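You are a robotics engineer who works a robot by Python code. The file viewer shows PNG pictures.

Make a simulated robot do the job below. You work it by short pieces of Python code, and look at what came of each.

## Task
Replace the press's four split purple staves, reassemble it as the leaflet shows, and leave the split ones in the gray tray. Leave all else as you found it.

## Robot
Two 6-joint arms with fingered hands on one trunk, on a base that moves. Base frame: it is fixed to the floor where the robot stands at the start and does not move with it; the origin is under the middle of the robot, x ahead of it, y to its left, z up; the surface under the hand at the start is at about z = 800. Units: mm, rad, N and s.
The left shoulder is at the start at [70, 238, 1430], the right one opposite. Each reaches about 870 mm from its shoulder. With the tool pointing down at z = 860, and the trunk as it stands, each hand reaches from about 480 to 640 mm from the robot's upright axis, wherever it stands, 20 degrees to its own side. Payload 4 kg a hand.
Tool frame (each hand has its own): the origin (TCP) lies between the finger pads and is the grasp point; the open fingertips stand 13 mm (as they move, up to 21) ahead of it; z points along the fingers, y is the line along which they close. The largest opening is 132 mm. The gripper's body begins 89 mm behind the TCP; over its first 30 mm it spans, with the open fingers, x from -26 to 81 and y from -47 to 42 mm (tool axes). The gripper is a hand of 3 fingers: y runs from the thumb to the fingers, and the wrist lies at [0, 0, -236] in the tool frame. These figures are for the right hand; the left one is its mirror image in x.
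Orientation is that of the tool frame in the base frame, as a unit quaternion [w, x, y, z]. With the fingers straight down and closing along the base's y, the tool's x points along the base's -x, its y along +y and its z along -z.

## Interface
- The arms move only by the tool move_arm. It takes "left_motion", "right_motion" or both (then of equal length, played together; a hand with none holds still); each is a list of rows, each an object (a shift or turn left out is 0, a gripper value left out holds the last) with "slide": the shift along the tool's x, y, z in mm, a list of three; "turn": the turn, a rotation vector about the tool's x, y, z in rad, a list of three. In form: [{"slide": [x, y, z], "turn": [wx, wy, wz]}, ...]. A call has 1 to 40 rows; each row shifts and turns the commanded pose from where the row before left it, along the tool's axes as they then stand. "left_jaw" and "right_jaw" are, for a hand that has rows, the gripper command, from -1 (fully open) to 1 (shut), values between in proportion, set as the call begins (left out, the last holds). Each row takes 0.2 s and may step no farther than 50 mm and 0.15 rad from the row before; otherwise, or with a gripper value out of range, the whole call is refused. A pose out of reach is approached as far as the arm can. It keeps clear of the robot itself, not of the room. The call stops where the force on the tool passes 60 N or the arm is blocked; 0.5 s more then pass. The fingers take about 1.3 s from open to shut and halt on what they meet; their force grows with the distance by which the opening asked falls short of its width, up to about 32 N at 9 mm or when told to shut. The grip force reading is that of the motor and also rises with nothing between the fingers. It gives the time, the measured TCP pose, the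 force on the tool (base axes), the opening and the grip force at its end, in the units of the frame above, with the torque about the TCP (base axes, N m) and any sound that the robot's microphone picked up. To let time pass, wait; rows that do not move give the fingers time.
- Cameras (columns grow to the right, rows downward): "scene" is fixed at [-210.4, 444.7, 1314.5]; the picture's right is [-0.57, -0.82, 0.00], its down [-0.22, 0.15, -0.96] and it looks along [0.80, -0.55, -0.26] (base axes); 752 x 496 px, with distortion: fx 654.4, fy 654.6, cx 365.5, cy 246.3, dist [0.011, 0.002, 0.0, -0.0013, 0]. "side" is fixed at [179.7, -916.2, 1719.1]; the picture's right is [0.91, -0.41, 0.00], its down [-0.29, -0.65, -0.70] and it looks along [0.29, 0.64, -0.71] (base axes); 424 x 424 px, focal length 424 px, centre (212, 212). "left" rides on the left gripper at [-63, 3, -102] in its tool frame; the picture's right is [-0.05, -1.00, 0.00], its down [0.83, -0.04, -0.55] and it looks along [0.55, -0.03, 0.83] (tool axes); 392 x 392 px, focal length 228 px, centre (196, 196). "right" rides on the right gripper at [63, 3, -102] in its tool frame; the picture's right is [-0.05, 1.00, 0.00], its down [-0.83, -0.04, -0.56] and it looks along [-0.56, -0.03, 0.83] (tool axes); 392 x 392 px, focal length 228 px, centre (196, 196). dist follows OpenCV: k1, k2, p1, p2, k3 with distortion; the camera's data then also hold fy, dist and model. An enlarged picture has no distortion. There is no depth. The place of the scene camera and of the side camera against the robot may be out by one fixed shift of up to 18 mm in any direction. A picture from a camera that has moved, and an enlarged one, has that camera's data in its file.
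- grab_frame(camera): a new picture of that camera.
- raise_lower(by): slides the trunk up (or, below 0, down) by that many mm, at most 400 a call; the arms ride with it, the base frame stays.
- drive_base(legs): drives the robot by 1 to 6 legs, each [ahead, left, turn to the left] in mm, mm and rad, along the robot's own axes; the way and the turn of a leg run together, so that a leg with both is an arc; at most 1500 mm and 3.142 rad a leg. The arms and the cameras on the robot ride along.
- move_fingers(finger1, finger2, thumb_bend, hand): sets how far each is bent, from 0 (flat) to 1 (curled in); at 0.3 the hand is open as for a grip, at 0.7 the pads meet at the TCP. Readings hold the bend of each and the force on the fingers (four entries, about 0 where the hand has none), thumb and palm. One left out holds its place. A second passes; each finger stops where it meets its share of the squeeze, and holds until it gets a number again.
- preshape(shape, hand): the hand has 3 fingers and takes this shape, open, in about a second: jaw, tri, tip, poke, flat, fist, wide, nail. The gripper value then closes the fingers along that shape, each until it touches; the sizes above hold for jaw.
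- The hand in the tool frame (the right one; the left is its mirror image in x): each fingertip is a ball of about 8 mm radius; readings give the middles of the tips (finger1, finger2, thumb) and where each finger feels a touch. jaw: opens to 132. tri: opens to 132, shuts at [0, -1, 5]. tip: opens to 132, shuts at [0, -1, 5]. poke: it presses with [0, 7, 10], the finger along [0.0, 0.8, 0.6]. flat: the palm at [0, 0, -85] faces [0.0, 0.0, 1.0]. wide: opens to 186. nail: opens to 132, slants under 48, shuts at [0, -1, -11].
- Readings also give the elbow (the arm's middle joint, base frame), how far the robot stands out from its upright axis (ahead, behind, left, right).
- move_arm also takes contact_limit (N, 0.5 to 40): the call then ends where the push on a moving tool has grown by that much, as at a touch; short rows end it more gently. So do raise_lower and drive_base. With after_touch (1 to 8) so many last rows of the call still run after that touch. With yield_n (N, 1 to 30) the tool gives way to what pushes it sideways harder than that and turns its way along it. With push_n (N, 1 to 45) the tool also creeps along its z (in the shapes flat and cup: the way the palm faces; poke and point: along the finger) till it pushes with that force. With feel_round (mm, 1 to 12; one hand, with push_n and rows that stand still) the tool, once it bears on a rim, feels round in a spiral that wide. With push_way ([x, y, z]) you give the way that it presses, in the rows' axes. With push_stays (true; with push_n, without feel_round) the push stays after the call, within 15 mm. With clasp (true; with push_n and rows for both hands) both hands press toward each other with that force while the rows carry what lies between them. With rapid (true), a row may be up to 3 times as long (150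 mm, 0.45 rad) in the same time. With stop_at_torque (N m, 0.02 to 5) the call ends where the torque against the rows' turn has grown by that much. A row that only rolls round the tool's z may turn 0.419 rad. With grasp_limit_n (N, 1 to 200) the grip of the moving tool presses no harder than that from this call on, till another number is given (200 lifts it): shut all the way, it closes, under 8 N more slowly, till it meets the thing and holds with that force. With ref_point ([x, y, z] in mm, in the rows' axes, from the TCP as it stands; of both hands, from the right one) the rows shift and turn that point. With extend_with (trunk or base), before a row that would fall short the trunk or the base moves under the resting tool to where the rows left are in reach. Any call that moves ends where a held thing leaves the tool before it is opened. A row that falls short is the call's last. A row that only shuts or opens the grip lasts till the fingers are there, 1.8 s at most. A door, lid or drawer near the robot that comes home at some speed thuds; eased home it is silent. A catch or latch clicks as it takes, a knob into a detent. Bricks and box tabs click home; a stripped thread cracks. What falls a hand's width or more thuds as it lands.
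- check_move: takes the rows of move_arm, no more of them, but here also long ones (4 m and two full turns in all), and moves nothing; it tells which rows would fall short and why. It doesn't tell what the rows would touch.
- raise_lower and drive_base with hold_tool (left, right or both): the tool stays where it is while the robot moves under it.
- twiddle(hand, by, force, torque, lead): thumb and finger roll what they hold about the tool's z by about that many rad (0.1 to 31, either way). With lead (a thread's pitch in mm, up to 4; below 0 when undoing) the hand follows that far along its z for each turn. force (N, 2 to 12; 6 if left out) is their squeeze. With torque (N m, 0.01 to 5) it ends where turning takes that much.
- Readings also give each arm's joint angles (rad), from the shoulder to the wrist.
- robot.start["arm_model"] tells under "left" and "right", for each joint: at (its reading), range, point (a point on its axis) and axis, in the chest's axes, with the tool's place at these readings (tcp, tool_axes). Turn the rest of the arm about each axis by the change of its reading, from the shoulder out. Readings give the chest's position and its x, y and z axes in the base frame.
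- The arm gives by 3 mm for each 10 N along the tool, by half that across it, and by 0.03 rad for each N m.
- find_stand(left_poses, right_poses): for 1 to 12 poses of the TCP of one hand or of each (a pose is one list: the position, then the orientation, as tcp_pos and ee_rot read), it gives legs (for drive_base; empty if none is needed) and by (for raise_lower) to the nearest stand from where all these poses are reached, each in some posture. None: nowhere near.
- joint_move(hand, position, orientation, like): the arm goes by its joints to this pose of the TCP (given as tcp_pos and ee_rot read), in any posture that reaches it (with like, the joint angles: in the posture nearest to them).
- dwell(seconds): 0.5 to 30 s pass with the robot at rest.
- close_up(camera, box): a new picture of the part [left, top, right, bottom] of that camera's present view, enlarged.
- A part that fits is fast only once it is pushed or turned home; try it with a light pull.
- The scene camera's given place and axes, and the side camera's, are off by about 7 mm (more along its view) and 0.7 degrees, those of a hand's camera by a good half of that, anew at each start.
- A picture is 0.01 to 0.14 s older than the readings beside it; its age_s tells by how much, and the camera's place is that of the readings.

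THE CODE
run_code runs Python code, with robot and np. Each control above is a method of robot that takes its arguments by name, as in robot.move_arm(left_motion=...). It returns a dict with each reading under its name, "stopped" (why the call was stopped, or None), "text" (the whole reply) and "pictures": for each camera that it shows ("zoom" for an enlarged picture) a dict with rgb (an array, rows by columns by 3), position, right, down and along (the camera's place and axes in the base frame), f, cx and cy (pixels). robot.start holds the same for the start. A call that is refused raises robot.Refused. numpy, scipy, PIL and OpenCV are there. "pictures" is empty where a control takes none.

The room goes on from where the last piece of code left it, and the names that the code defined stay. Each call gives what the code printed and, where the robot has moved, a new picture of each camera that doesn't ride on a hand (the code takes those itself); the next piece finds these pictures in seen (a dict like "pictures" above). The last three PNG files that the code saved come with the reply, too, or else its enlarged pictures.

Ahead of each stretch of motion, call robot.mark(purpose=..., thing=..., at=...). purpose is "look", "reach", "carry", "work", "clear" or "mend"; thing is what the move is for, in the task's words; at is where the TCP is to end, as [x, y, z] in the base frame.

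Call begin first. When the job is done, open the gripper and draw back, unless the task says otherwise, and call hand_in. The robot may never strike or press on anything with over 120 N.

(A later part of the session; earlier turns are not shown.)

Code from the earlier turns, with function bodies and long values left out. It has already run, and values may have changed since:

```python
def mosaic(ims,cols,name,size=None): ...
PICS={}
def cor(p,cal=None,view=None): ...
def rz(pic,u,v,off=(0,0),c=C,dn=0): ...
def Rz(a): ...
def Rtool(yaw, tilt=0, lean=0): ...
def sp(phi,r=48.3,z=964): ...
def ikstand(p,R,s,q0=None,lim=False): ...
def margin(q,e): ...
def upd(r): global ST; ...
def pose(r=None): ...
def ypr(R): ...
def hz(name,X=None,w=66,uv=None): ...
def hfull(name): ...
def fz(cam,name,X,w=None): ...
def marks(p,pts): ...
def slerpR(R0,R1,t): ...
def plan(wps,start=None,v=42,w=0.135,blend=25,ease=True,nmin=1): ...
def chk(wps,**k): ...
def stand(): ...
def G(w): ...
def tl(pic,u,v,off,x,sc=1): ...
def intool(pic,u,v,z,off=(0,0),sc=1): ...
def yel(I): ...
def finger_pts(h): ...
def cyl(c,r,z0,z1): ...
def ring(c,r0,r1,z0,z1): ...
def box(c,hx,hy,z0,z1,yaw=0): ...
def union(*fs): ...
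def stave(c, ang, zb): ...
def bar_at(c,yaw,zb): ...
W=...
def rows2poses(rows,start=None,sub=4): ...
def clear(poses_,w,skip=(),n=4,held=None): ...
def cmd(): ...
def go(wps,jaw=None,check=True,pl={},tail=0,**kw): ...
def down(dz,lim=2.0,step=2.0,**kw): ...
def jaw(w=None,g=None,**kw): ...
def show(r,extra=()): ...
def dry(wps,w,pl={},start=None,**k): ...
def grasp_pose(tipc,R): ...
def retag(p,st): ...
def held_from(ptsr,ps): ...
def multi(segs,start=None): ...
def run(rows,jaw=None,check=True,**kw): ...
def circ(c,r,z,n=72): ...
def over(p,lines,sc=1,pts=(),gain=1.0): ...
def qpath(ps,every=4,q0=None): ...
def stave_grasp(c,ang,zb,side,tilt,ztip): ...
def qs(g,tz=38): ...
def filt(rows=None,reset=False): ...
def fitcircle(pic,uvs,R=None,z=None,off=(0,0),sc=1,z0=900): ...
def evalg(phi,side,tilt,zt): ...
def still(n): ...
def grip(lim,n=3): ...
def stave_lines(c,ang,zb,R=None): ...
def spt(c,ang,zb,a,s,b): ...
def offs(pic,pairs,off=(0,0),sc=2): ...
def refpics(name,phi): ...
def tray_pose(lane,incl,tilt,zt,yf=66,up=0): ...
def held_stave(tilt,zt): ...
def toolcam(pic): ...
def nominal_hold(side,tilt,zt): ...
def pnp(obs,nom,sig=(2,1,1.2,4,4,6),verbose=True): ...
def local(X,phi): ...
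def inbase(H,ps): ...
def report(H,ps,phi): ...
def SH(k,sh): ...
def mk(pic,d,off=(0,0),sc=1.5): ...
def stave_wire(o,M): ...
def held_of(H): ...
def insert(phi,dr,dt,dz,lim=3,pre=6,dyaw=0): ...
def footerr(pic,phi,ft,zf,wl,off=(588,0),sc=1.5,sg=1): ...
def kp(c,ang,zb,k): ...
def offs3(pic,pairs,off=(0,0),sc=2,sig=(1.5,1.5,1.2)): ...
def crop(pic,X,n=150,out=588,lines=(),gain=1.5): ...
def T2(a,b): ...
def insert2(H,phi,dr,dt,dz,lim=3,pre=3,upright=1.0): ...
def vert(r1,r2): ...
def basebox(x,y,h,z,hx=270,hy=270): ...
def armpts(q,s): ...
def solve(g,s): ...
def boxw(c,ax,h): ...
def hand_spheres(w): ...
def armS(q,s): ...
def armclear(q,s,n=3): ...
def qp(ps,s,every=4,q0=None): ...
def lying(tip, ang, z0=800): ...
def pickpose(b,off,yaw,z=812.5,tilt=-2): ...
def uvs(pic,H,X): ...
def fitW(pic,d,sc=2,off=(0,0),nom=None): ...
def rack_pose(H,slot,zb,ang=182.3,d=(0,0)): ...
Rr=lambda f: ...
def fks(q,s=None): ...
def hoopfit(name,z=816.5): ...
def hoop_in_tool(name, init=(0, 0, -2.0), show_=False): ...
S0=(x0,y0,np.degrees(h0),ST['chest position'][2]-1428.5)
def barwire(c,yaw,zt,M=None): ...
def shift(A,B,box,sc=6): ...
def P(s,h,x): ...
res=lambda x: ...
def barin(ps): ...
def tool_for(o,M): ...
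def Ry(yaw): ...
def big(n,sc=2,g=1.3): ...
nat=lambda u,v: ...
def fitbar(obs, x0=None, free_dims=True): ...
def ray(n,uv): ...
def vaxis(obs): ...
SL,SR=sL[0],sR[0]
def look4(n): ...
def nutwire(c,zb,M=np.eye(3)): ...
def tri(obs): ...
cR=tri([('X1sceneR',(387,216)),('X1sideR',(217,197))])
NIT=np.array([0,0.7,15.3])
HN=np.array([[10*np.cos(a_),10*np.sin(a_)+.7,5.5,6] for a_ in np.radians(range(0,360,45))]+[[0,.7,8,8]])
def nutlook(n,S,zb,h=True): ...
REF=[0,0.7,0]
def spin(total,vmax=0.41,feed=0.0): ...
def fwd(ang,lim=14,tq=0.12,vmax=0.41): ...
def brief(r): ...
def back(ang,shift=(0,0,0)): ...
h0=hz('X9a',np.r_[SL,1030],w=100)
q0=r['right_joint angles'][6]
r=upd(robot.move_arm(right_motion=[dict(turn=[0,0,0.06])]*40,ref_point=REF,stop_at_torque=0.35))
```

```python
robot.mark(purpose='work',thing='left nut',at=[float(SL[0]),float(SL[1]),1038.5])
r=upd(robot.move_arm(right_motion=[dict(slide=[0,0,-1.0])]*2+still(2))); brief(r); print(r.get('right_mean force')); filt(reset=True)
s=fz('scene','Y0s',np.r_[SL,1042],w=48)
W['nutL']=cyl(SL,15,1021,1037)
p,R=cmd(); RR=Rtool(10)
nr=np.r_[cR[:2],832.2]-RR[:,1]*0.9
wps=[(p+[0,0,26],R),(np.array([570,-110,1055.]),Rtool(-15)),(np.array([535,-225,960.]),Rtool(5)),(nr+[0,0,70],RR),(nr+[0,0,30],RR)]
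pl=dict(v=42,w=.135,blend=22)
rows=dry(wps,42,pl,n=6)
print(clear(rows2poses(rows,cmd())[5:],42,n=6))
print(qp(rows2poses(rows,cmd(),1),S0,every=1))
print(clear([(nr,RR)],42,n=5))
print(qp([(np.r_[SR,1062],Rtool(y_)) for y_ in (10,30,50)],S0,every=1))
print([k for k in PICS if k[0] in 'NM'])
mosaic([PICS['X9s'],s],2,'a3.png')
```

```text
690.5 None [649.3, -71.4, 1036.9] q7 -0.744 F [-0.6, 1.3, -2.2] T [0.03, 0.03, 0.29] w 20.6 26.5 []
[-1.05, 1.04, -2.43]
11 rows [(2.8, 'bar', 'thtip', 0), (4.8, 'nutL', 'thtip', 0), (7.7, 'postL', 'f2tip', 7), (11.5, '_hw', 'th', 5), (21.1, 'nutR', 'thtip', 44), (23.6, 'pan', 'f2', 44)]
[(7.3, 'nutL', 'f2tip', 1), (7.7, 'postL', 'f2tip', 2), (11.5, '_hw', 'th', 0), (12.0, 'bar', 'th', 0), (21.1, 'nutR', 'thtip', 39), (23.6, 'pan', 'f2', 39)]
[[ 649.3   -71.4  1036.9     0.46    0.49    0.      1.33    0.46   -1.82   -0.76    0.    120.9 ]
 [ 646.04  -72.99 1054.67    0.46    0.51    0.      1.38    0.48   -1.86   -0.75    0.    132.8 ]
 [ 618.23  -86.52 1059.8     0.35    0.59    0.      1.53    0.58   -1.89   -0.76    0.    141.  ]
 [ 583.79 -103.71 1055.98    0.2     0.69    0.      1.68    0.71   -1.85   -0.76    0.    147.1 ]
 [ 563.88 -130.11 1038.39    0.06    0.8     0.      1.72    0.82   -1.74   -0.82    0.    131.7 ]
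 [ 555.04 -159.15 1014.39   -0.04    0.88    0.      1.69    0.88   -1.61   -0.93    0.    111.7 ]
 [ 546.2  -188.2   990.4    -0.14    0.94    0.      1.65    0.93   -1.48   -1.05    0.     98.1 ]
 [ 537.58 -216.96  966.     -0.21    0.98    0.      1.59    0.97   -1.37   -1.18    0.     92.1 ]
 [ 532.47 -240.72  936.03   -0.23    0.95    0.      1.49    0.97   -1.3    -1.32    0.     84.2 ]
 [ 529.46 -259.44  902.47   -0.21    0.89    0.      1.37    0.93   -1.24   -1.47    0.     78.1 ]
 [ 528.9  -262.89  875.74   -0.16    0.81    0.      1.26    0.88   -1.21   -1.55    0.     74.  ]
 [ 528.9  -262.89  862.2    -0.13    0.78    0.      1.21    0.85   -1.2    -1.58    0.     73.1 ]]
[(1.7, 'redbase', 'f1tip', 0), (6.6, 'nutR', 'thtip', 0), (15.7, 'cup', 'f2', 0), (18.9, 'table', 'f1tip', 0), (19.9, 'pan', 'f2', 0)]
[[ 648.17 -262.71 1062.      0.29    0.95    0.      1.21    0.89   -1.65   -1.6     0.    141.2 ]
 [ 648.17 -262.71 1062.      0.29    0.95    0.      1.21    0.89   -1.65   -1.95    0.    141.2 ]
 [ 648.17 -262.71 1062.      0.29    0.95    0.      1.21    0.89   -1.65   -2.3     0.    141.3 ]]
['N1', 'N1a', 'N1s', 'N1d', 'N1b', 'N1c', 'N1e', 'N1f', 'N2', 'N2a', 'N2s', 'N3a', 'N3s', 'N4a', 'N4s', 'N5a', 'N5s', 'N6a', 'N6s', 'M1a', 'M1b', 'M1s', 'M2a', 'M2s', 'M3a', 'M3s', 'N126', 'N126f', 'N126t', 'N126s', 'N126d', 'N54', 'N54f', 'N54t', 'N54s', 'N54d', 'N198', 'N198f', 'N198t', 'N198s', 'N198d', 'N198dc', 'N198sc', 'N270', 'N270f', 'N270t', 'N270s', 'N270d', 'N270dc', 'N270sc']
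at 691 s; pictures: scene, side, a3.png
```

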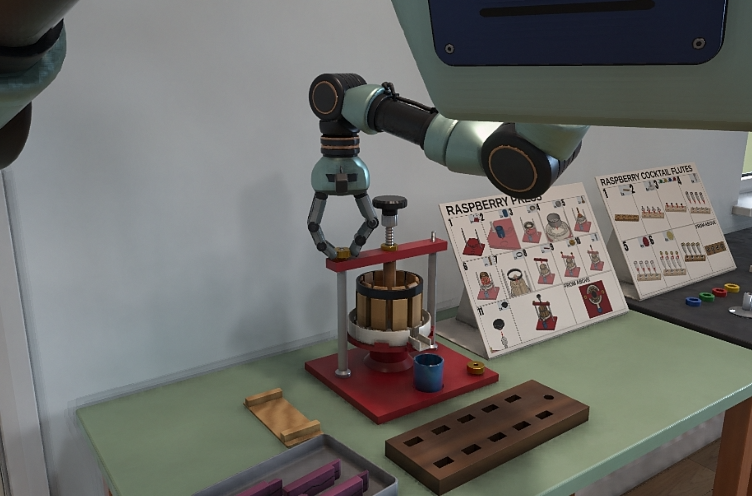

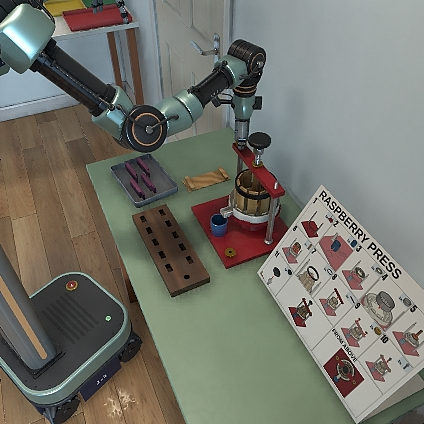

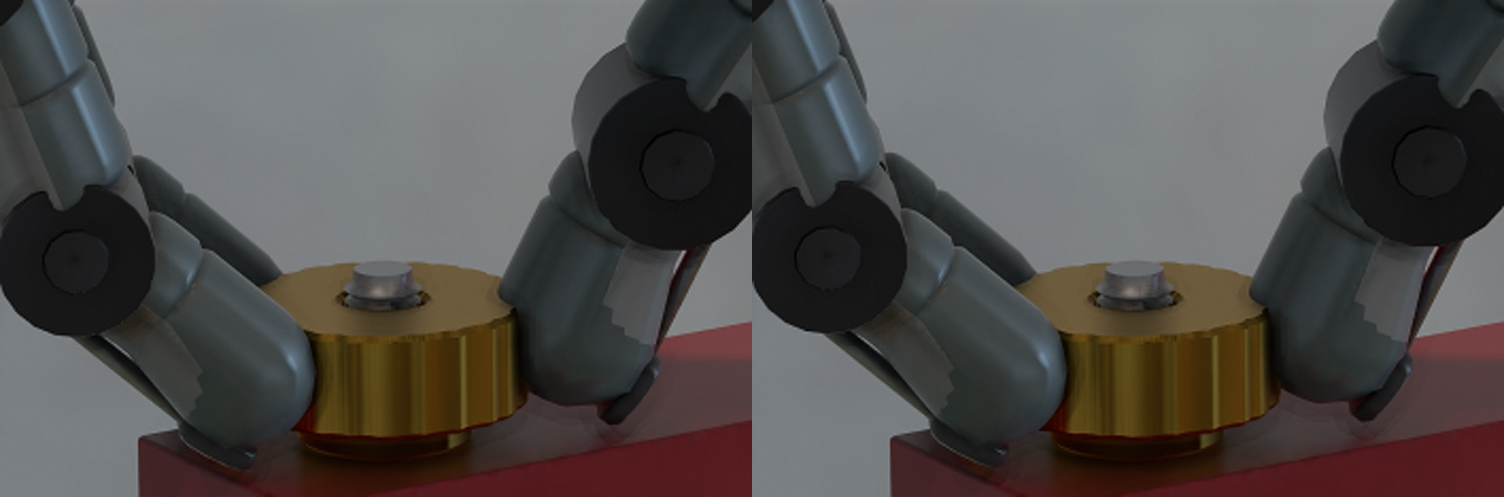

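```python
wps=[(p+[0,0,32],R),(np.array([570,-110,1058.]),Rtool(-15)),(np.array([535,-228,960.]),Rtool(5)),(nr+[0,0,70],RR),(nr+[0,0,30],RR)]
robot.mark(purpose='clear',thing='left nut',at=list(map(float,wps[0][0])))
r=upd(robot.move_arm(right_motion=still(1),right_jaw=G(41))); brief(r); filt(reset=True)
p,R=cmd(); wps[0]=(p+[0,0,31],R)
rows=dry(wps,42,pl,n=3)
robot.mark(purpose='reach',thing='right nut',at=list(map(float,nr)))
r=go(wps,pl=pl,tail=1)
a=hfull('Y1'); z=hz('Y1z',np.r_[cR[:2],828],w=110)
mosaic([over(a,nutwire(cR,817.0),2),over(z,nutwire(cR,817.0),2,gain=1.3)],2,'a3.png')
```

```text
691.7 None [648.3, -71.6, 1038.1] q7 -0.737 F [-0.2, 0.7, 0.4] T [-0.01, 0.0, 0.03] w 40.8 0.1 []
11 rows [(4.0, 'bar', 'thtip', 0), (5.4, 'nutL', 'thtip', 0), (12.2, '_hw', 'th', 5)]
t 694.3 stop: None | pos [ 528.6 -263.7  863.2] ypr [ 9.76 -0.01 -0.11] F [-0.5, -0.4, -0.1] T [0.01, 0.01, 0.0] w 40.9 gf 0.2
   q [-0.159, 0.791, 0.0, 1.251, 0.857, -1.19, -1.552] chest z 1462.0 tips [[12.1, 28.5, 4.5], [-12.5, 28.9, 6.2], [-0.5, -29.9, 3.9]] ff [0.0, 0.0, 0.1, 0.0, 0.0, 0.0]
   rows 12 err [-0.3 -0.8  1. ]
at 694 s; pictures: scene, side, a3.png
```

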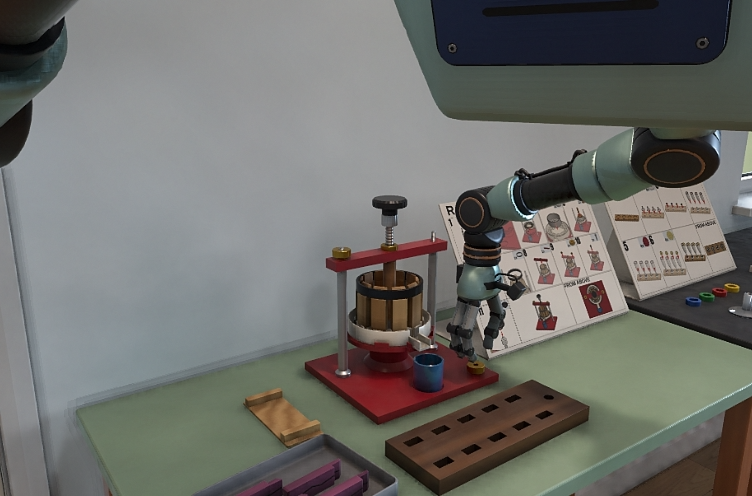

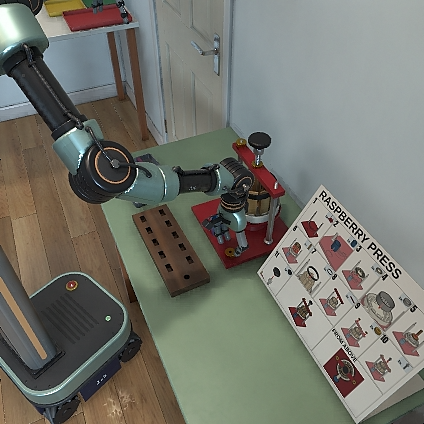

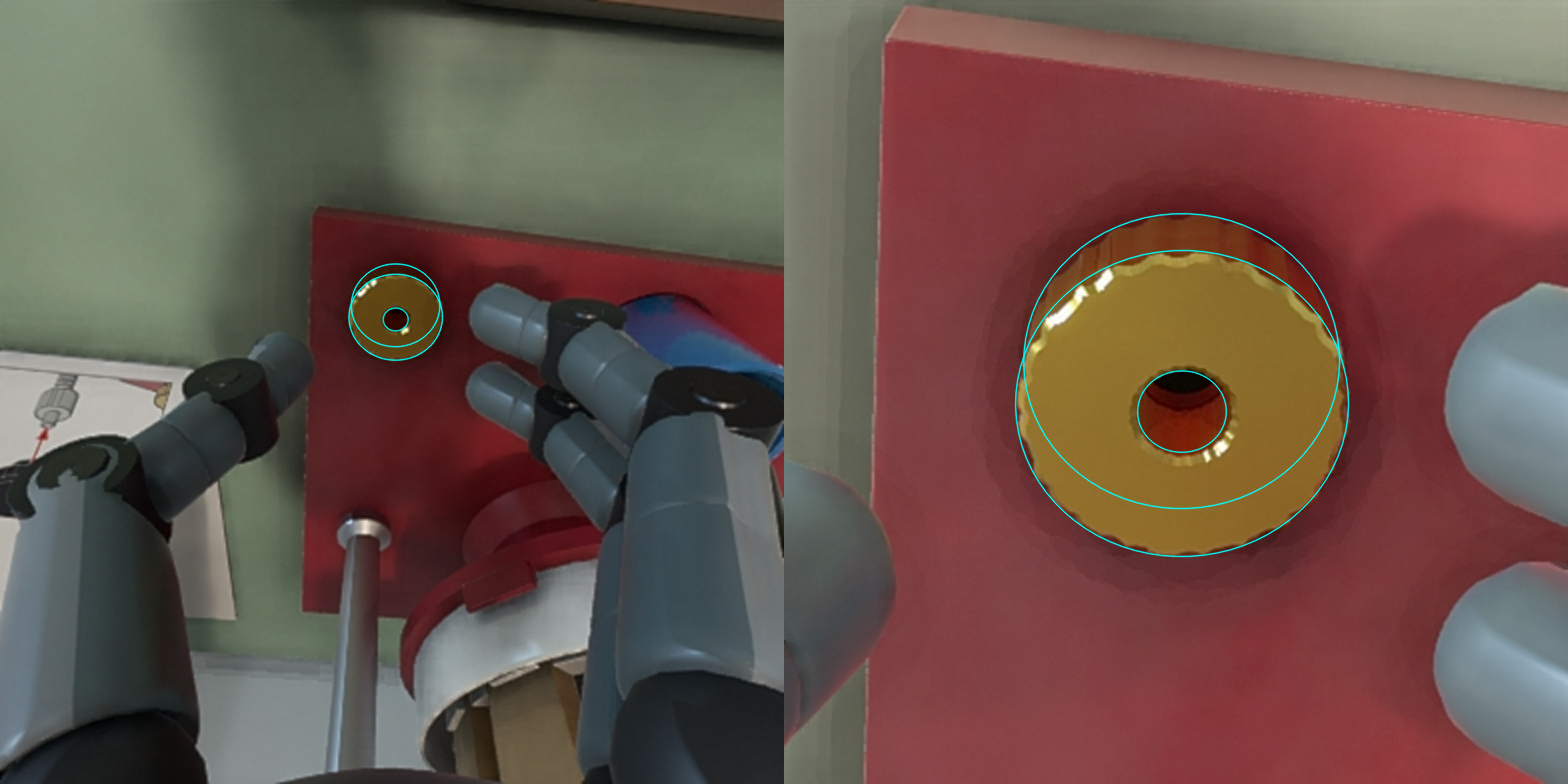

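```python
o_,d=ray('Y1z',nat(1183-784,414)); c2=o_+d*(831.4-o_[2])/d[2]; print(c2,cR)
nr=np.r_[(0.75*c2+0.25*cR)[:2],832.3]-RR[:,1]*0.8
robot.mark(purpose='reach',thing='right nut',at=list(map(float,nr)))
r=go([(nr+[0,0,16],RR),(nr,RR)],pl=dict(v=10,w=.05,blend=8),tail=1)
if abs(r['right_ft_force'][2])<3:
    r=grip(12,3); print(r.get('right_touch'))
a=hfull('Y2'); z=hz('Y2z',np.r_[c2[:2],828],w=110)
mosaic([over(a,nutwire(c2,817.0),2),over(z,nutwire(c2,817.0),2,gain=1.3)],2,'a3.png')
W.pop('nutR',None)
RS=Rtool(65); hov=np.r_[SR,1043.8]-RS@NIT
p,R=cmd()
wps=[(np.r_[p[0]+6,p[1],930],Rtool(20)),(np.array([585,-262,1062.]),Rtool(52)),(hov+[-8,0,9],RS),(hov,RS)]
pl=dict(v=40,w=.12,blend=25)
rows=dry(wps,24,pl,held=HN,skip=('redbase','table'),n=6)
print(qp(rows2poses(rows,cmd(),1),S0,every=1))
```

```text
[ 528.95 -261.84  831.4 ] [ 528.74 -262.01  831.45]
t 695.7 stop: None | pos [ 528.1 -262.6  831.9] ypr [ 9.76 -0.01 -0.11] F [0.8, -0.4, -0.6] T [0.0, 0.0, 0.02] w 40.9 gf 0.0
   q [-0.082, 0.71, 0.0, 1.11, 0.794, -1.147, -1.632] chest z 1462.0 tips [[12.1, 28.5, 4.5], [-12.5, 28.9, 6.2], [-0.5, -29.9, 3.9]] ff [0.0, 0.0, 0.1, 0.0, 0.0, 0.0]
   rows 6 err [-0.94  0.07 -0.4 ]
t 697.4 stop: None | pos [ 528.3 -262.9  832.1] ypr [ 9.76 -0.12 -0.1 ] F [0.2, 0.5, 0.1] T [0.0, 0.01, -0.01] w 21.7 gf 9.0
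   q [-0.082, 0.71, 0.0, 1.112, 0.794, -1.145, -1.63] chest z 1462.0 tips [[11.5, 17.9, 4.6], [-11.5, 18.1, 4.9], [-0.4, -19.7, 3.9]] ff [3.8, 4.8, 0.0, 0.0, 8.4, 0.0]
    right_mean force : [-0.09, -0.12, 0.05]
    right_touch : [[8.5, 12.9, 4.5], [-8.3, 12.4, 5.5], [-0.2, -13.7, 4.2]]
[[8.5, 12.9, 4.5], [-8.3, 12.4, 5.5], [-0.2, -13.7, 4.2]]
11 rows [(3.6, 'postR', 'held', 44), (18.4, 'cup', 'f2', 0), (22.0, 'bar', 'held', 44), (24.1, 'pan', 'f2', 3), (31.8, '_hw', 'f2', 44), (42.1, 'leaflet', 'thtip', 0)]
[[ 528.49 -262.73  832.11   -0.06    0.71    0.      1.07    0.79   -1.14   -1.65    0.     74.5 ]
 [ 529.68 -262.73  851.4    -0.1     0.75    0.      1.16    0.83   -1.18   -1.64    0.     72.2 ]
 [ 531.69 -262.73  884.2    -0.16    0.83    0.      1.28    0.89   -1.22   -1.63    0.     72.5 ]
 [ 534.88 -262.71  922.72   -0.22    0.94    0.      1.4     0.98   -1.26   -1.62    0.     81.9 ]
 [ 544.12 -262.59  955.16   -0.24    1.03    0.      1.46    1.06   -1.28   -1.69    0.     93.1 ]
 [ 554.61 -262.44  982.58   -0.23    1.1     0.      1.49    1.12   -1.31   -1.78    0.    106.3 ]
 [ 565.1  -262.29 1009.99   -0.22    1.16    0.      1.51    1.17   -1.33   -1.88    0.    123.1 ]
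 [ 575.59 -262.14 1037.4    -0.19    1.22    0.      1.52    1.23   -1.37   -1.98    0.    143.3 ]
 [ 590.07 -262.13 1059.45   -0.11    1.21    0.      1.5     1.22   -1.44   -2.12    0.    159.6 ]
 [ 616.46 -262.57 1065.44    0.09    1.08    0.      1.39    1.07   -1.57   -2.33    0.    159.8 ]
 [ 638.06 -262.93 1065.78    0.23    0.99    0.      1.27    0.95   -1.64   -2.5     0.    150.1 ]
 [ 648.8  -263.01 1059.1     0.3     0.94    0.      1.2     0.89   -1.64   -2.57    0.    140.8 ]]
at 697 s; pictures: scene, side, a3.png
```

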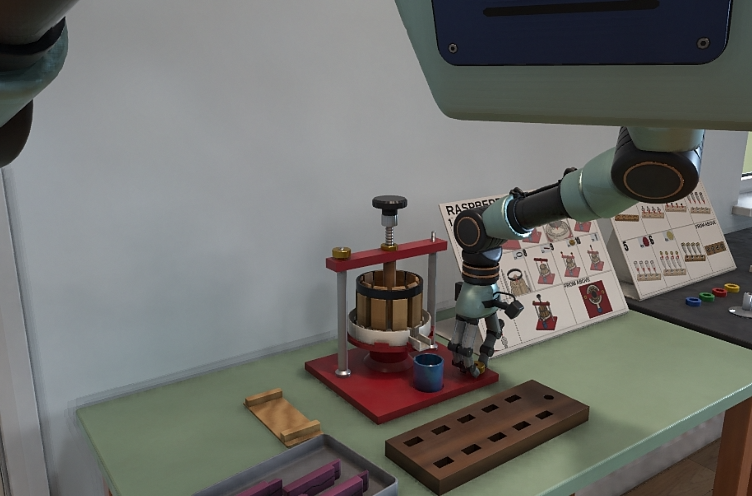

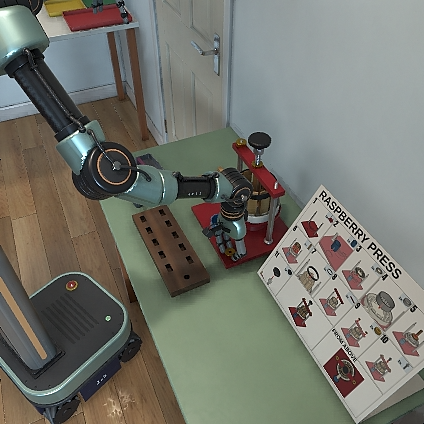

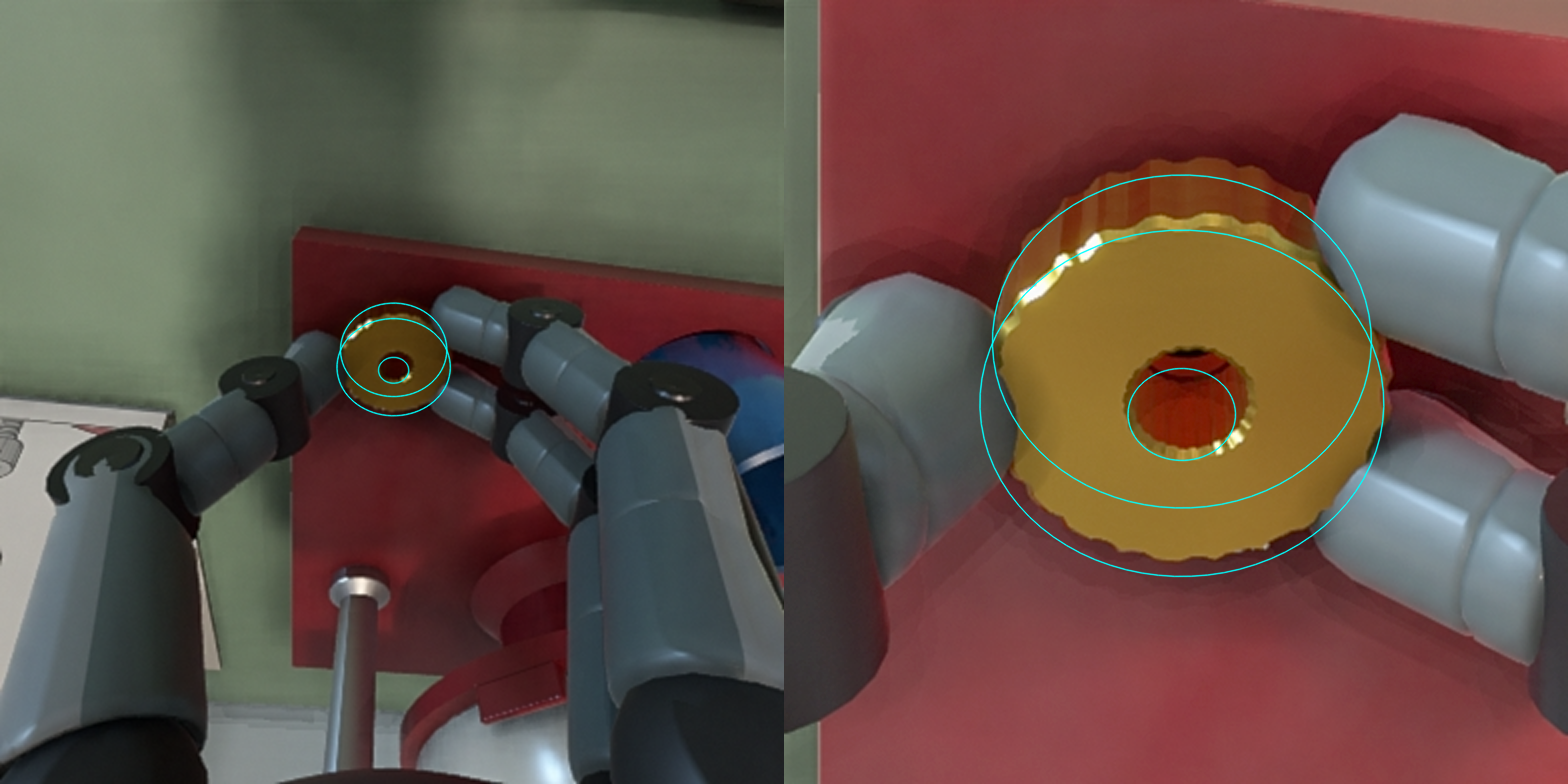

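```python
robot.mark(purpose='carry',thing='right nut',at=list(map(float,hov)))
r=go(wps,pl=pl,tail=2)
nutlook('Y3',SR,1043.8)
```

```text
t 700.3 stop: None | pos [ 648.3 -261.4 1058.3] ypr [65.5   0.32  0.07] F [0.0, 0.9, 0.3] T [0.02, 0.01, 0.03] w 21.3 gf 11.7
   q [0.265, 0.955, 0.0, 1.251, 0.906, -1.644, -2.539] chest z 1462.5 tips [[11.5, 17.9, 4.6], [-11.9, 16.9, 5.2], [-0.4, -19.7, 3.9]] ff [5.3, 5.8, 0.0, 0.0, 10.9, 0.0]
    right_mean force : [-0.08, -0.02, -0.63]
    right_touch : [[8.7, 12.1, 5.0], [-7.6, 12.0, 5.1], [-0.3, -13.9, 4.7]]
   rows 13 err [-0.5  1.6 -0.8]
at 700 s; pictures: scene, side, a1.png, a2.png
```

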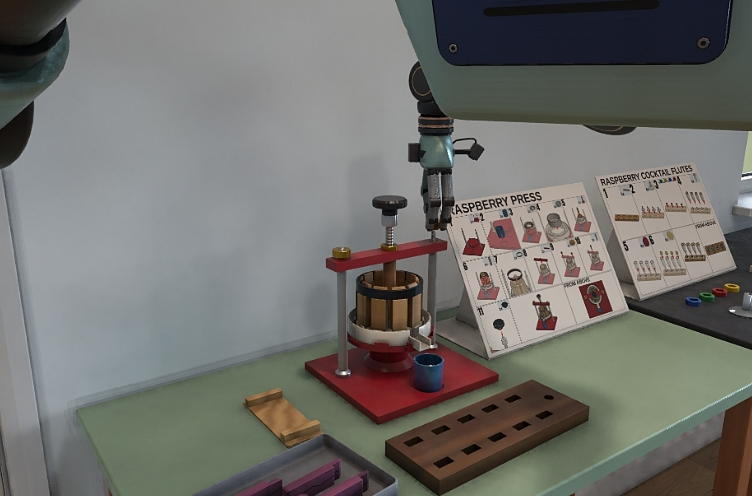

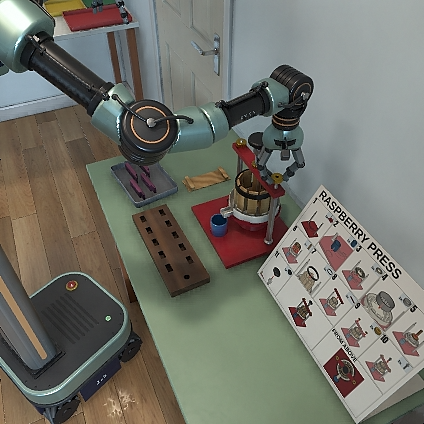

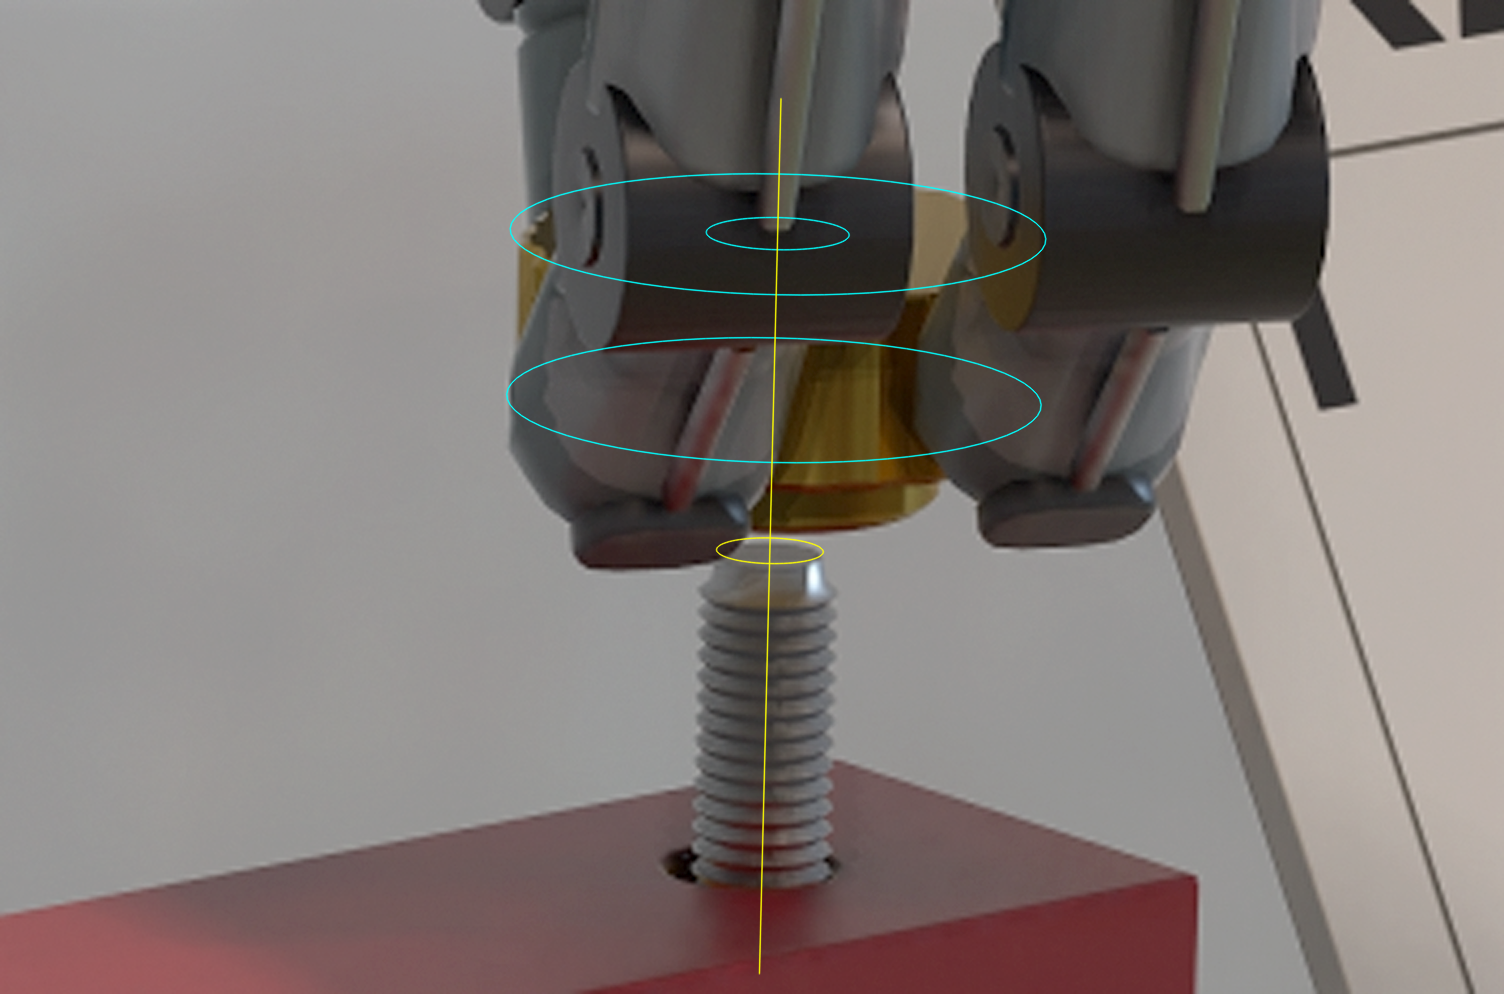

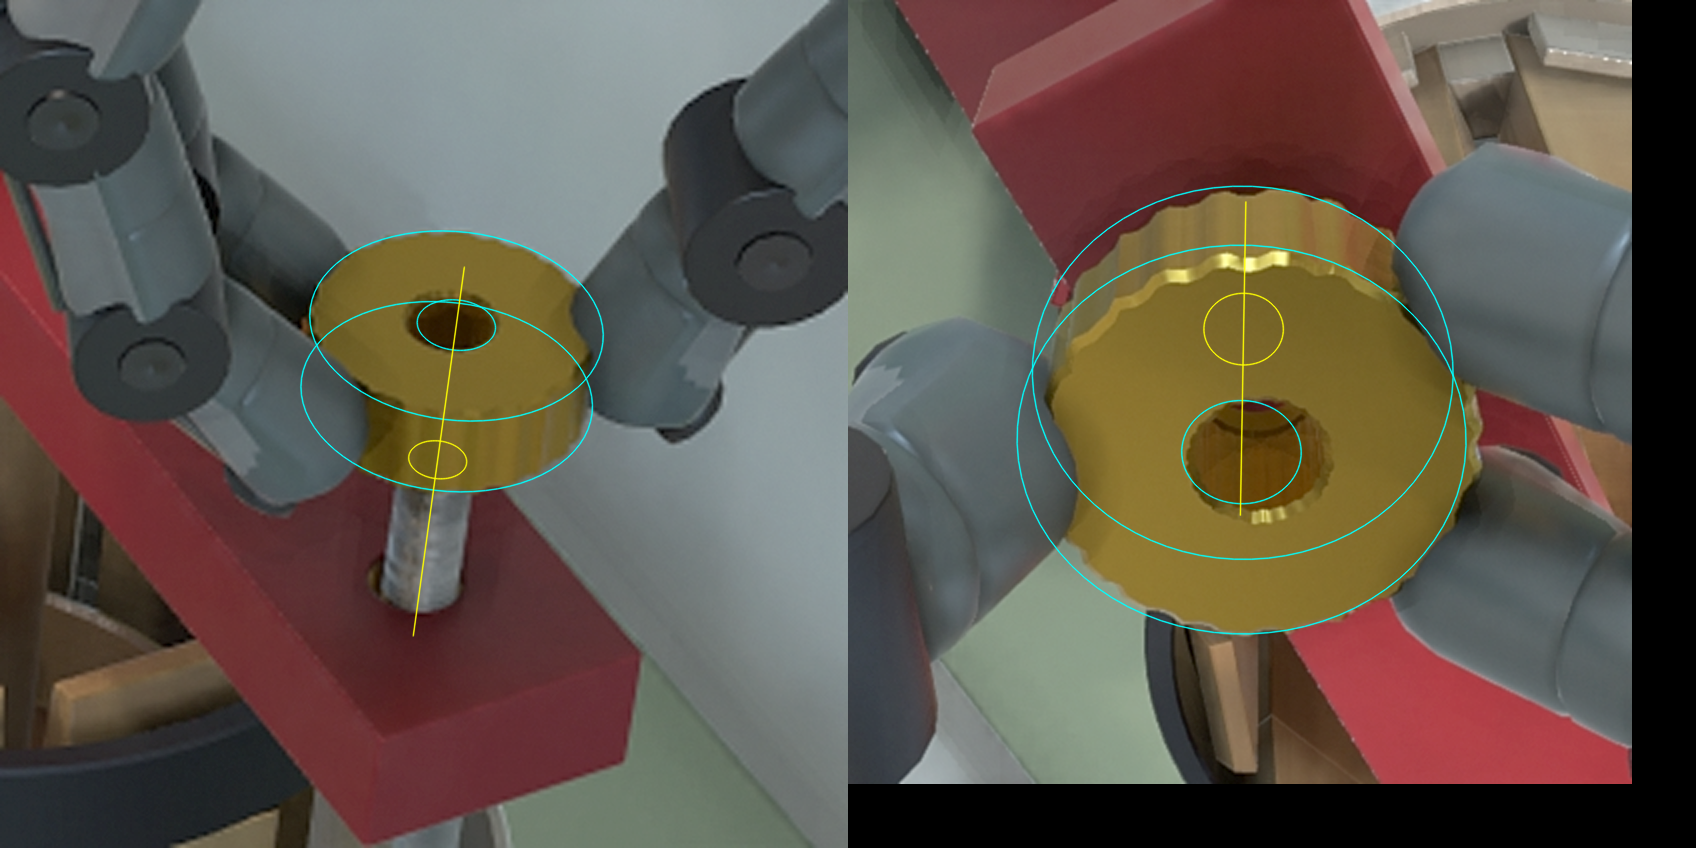

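```python
p,R=cmd(); p1=p+[0.85,-0.25,-1.5]
rows=multi([([(p1,R)],dict(v=2.5,w=.01,ease=False)),([(p1+[0,0,-19],R)],dict(v=1.6,w=.01,ease=False))]); print(len(rows))
robot.mark(purpose='carry',thing='right nut',at=list(map(float,np.r_[p1[:2],1042.5])))
r=run(rows,contact_limit=2.5)
nutlook('Y4',SR,1027.3)
```

```text
13
t 703.2 stop: stopped in row 12 (right hand): the force on the tool changed by as much as was asked; the commanded pose now lies on the row's line, as far along as the tool got | pos [ 650.1 -262.1 1042.3] ypr [65.25  0.32  0.07] F [-1.7, 0.6, -2.4] T [0.01, 0.06, 0.03] w 21.7 gf 12.1
   q [0.274, 0.922, 0.0, 1.21, 0.871, -1.618, -2.562] chest z 1462.4 tips [[11.5, 17.9, 4.6], [-11.9, 16.9, 5.2], [-0.4, -19.4, 4.4]] ff [5.6, 6.8, 0.0, 0.0, 10.3, 0.0]
    right_touch : [[8.7, 13.3, 4.5], [-8.2, 13.1, 4.8], [0.1, -13.1, 4.4]]
   rows 13 err [ 0.83 -0.09  4.32]
at 703 s; pictures: scene, side, a1.png, a2.png
```

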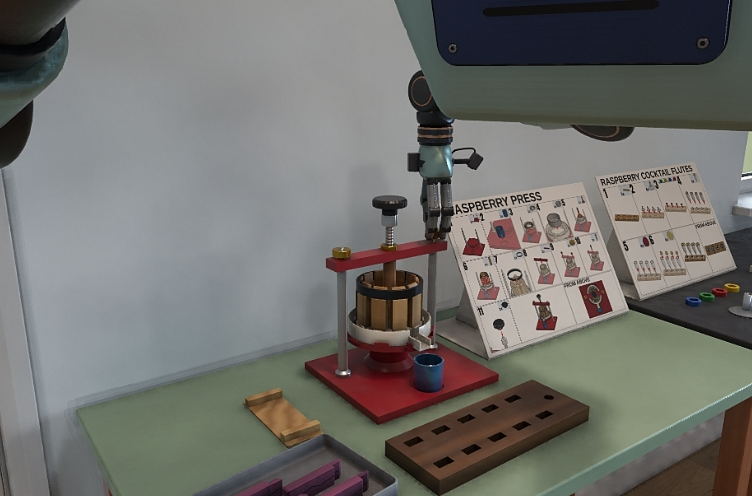

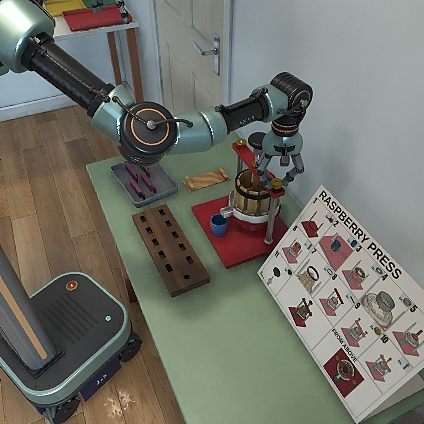

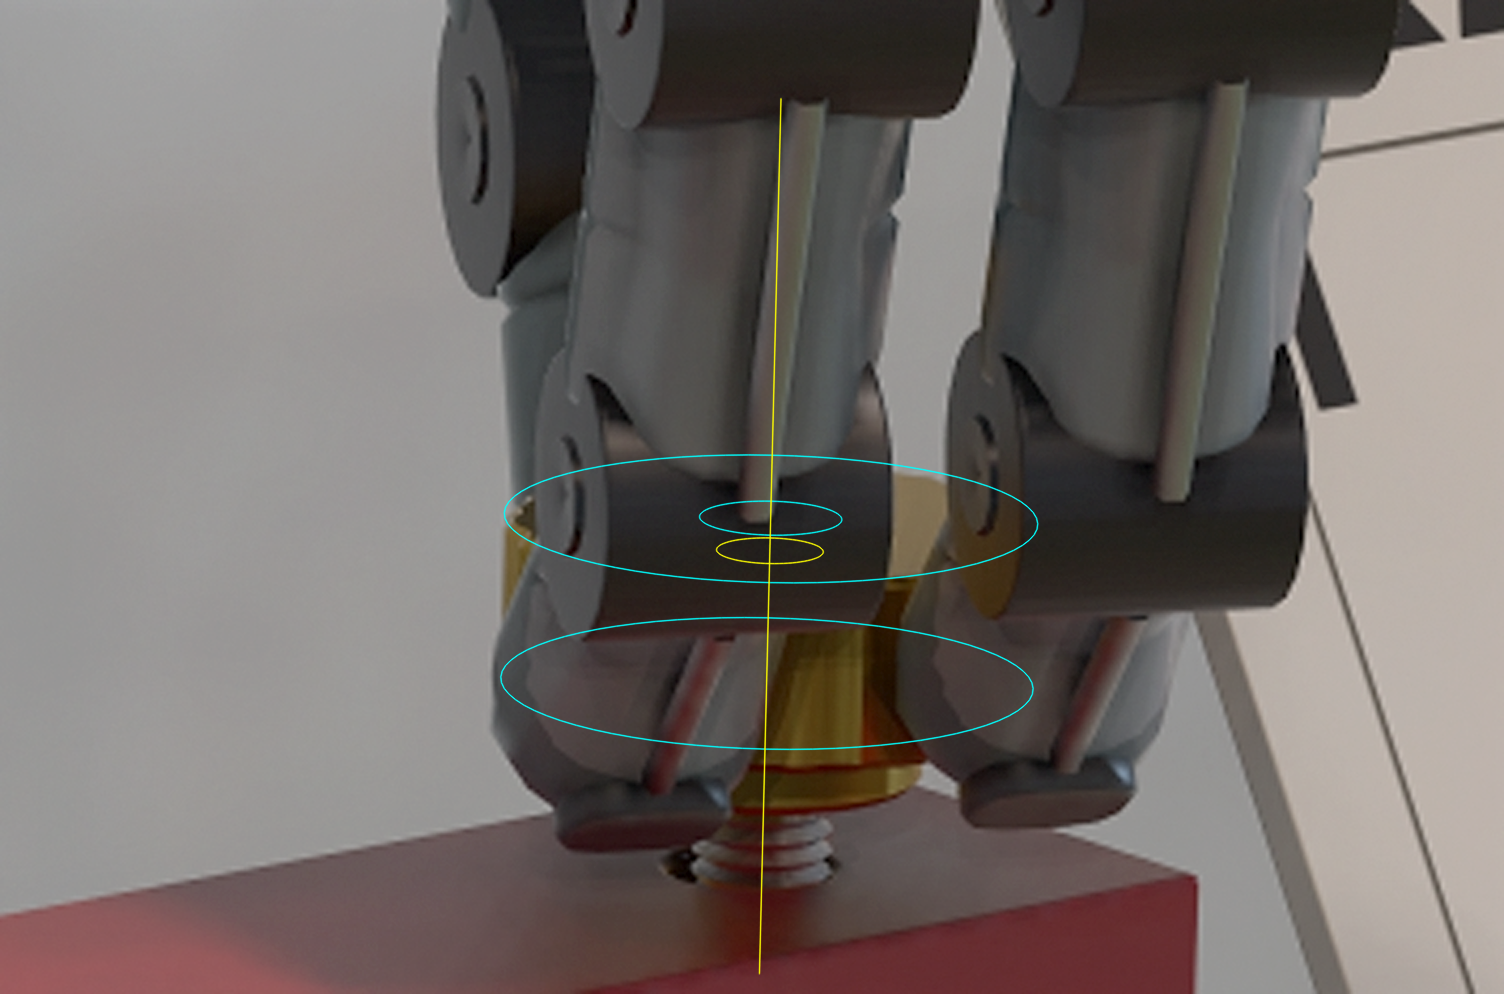

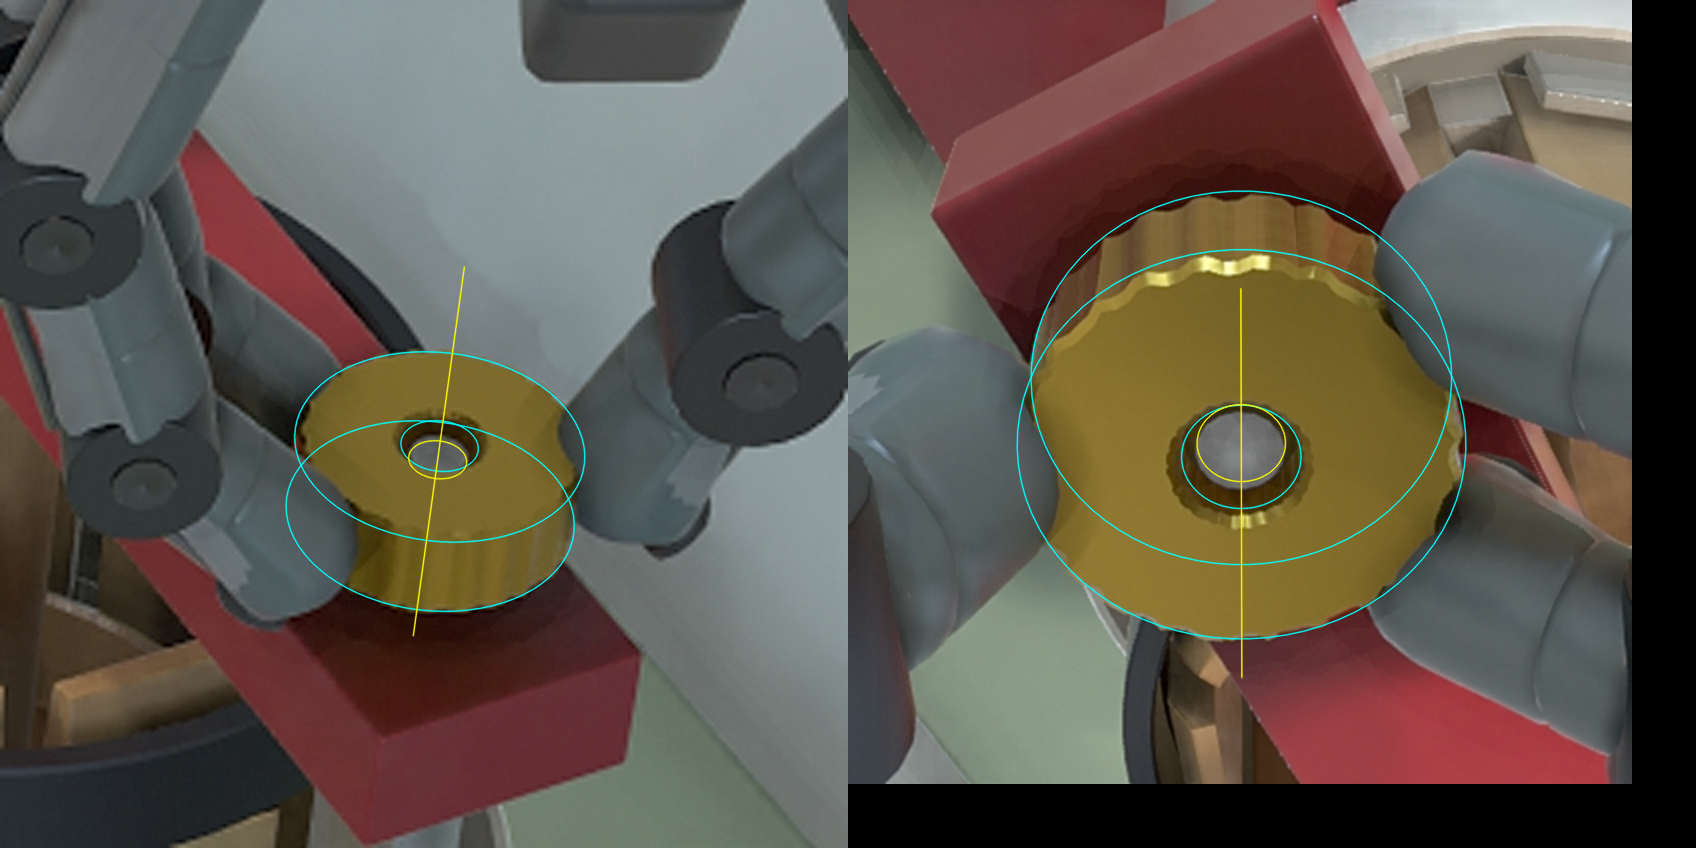

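```python
robot.mark(purpose='work',thing='right nut',at=[float(SR[0]),float(SR[1]),1037])
rows=[dict(turn=[0,0,a_]) for a_ in [.15,.28]+[.37]*12+[.28,.15]]
print(sum(r_['turn'][2] for r_ in rows))
r=upd(robot.move_arm(right_motion=rows,push_n=3,ref_point=REF,stop_at_torque=0.15))
show(r); filt(reset=True)
nutlook('Y5',SR,1026.25)
```

```text
5.3
t 707.4 stop: None | pos [ 649.1 -261.4 1039.9] ypr [121.33   0.01  -0.26] F [-3.2, -0.7, 2.4] T [-0.02, 0.05, 0.02] w 22.5 gf 12.1
   q [0.278, 0.916, 0.0, 1.204, 0.866, -1.618, 2.74] chest z 1462.5 tips [[11.5, 17.9, 4.6], [-11.9, 16.9, 5.2], [0.1, -19.2, 2.9]] ff [6.5, 7.7, 0.0, 0.0, 10.1, 0.1]
    right_touch : [[8.5, 13.3, 5.6], [-8.6, 12.3, 4.5], [-0.1, -13.3, 2.7]]
at 707 s; pictures: scene, side, a1.png, a2.png
```

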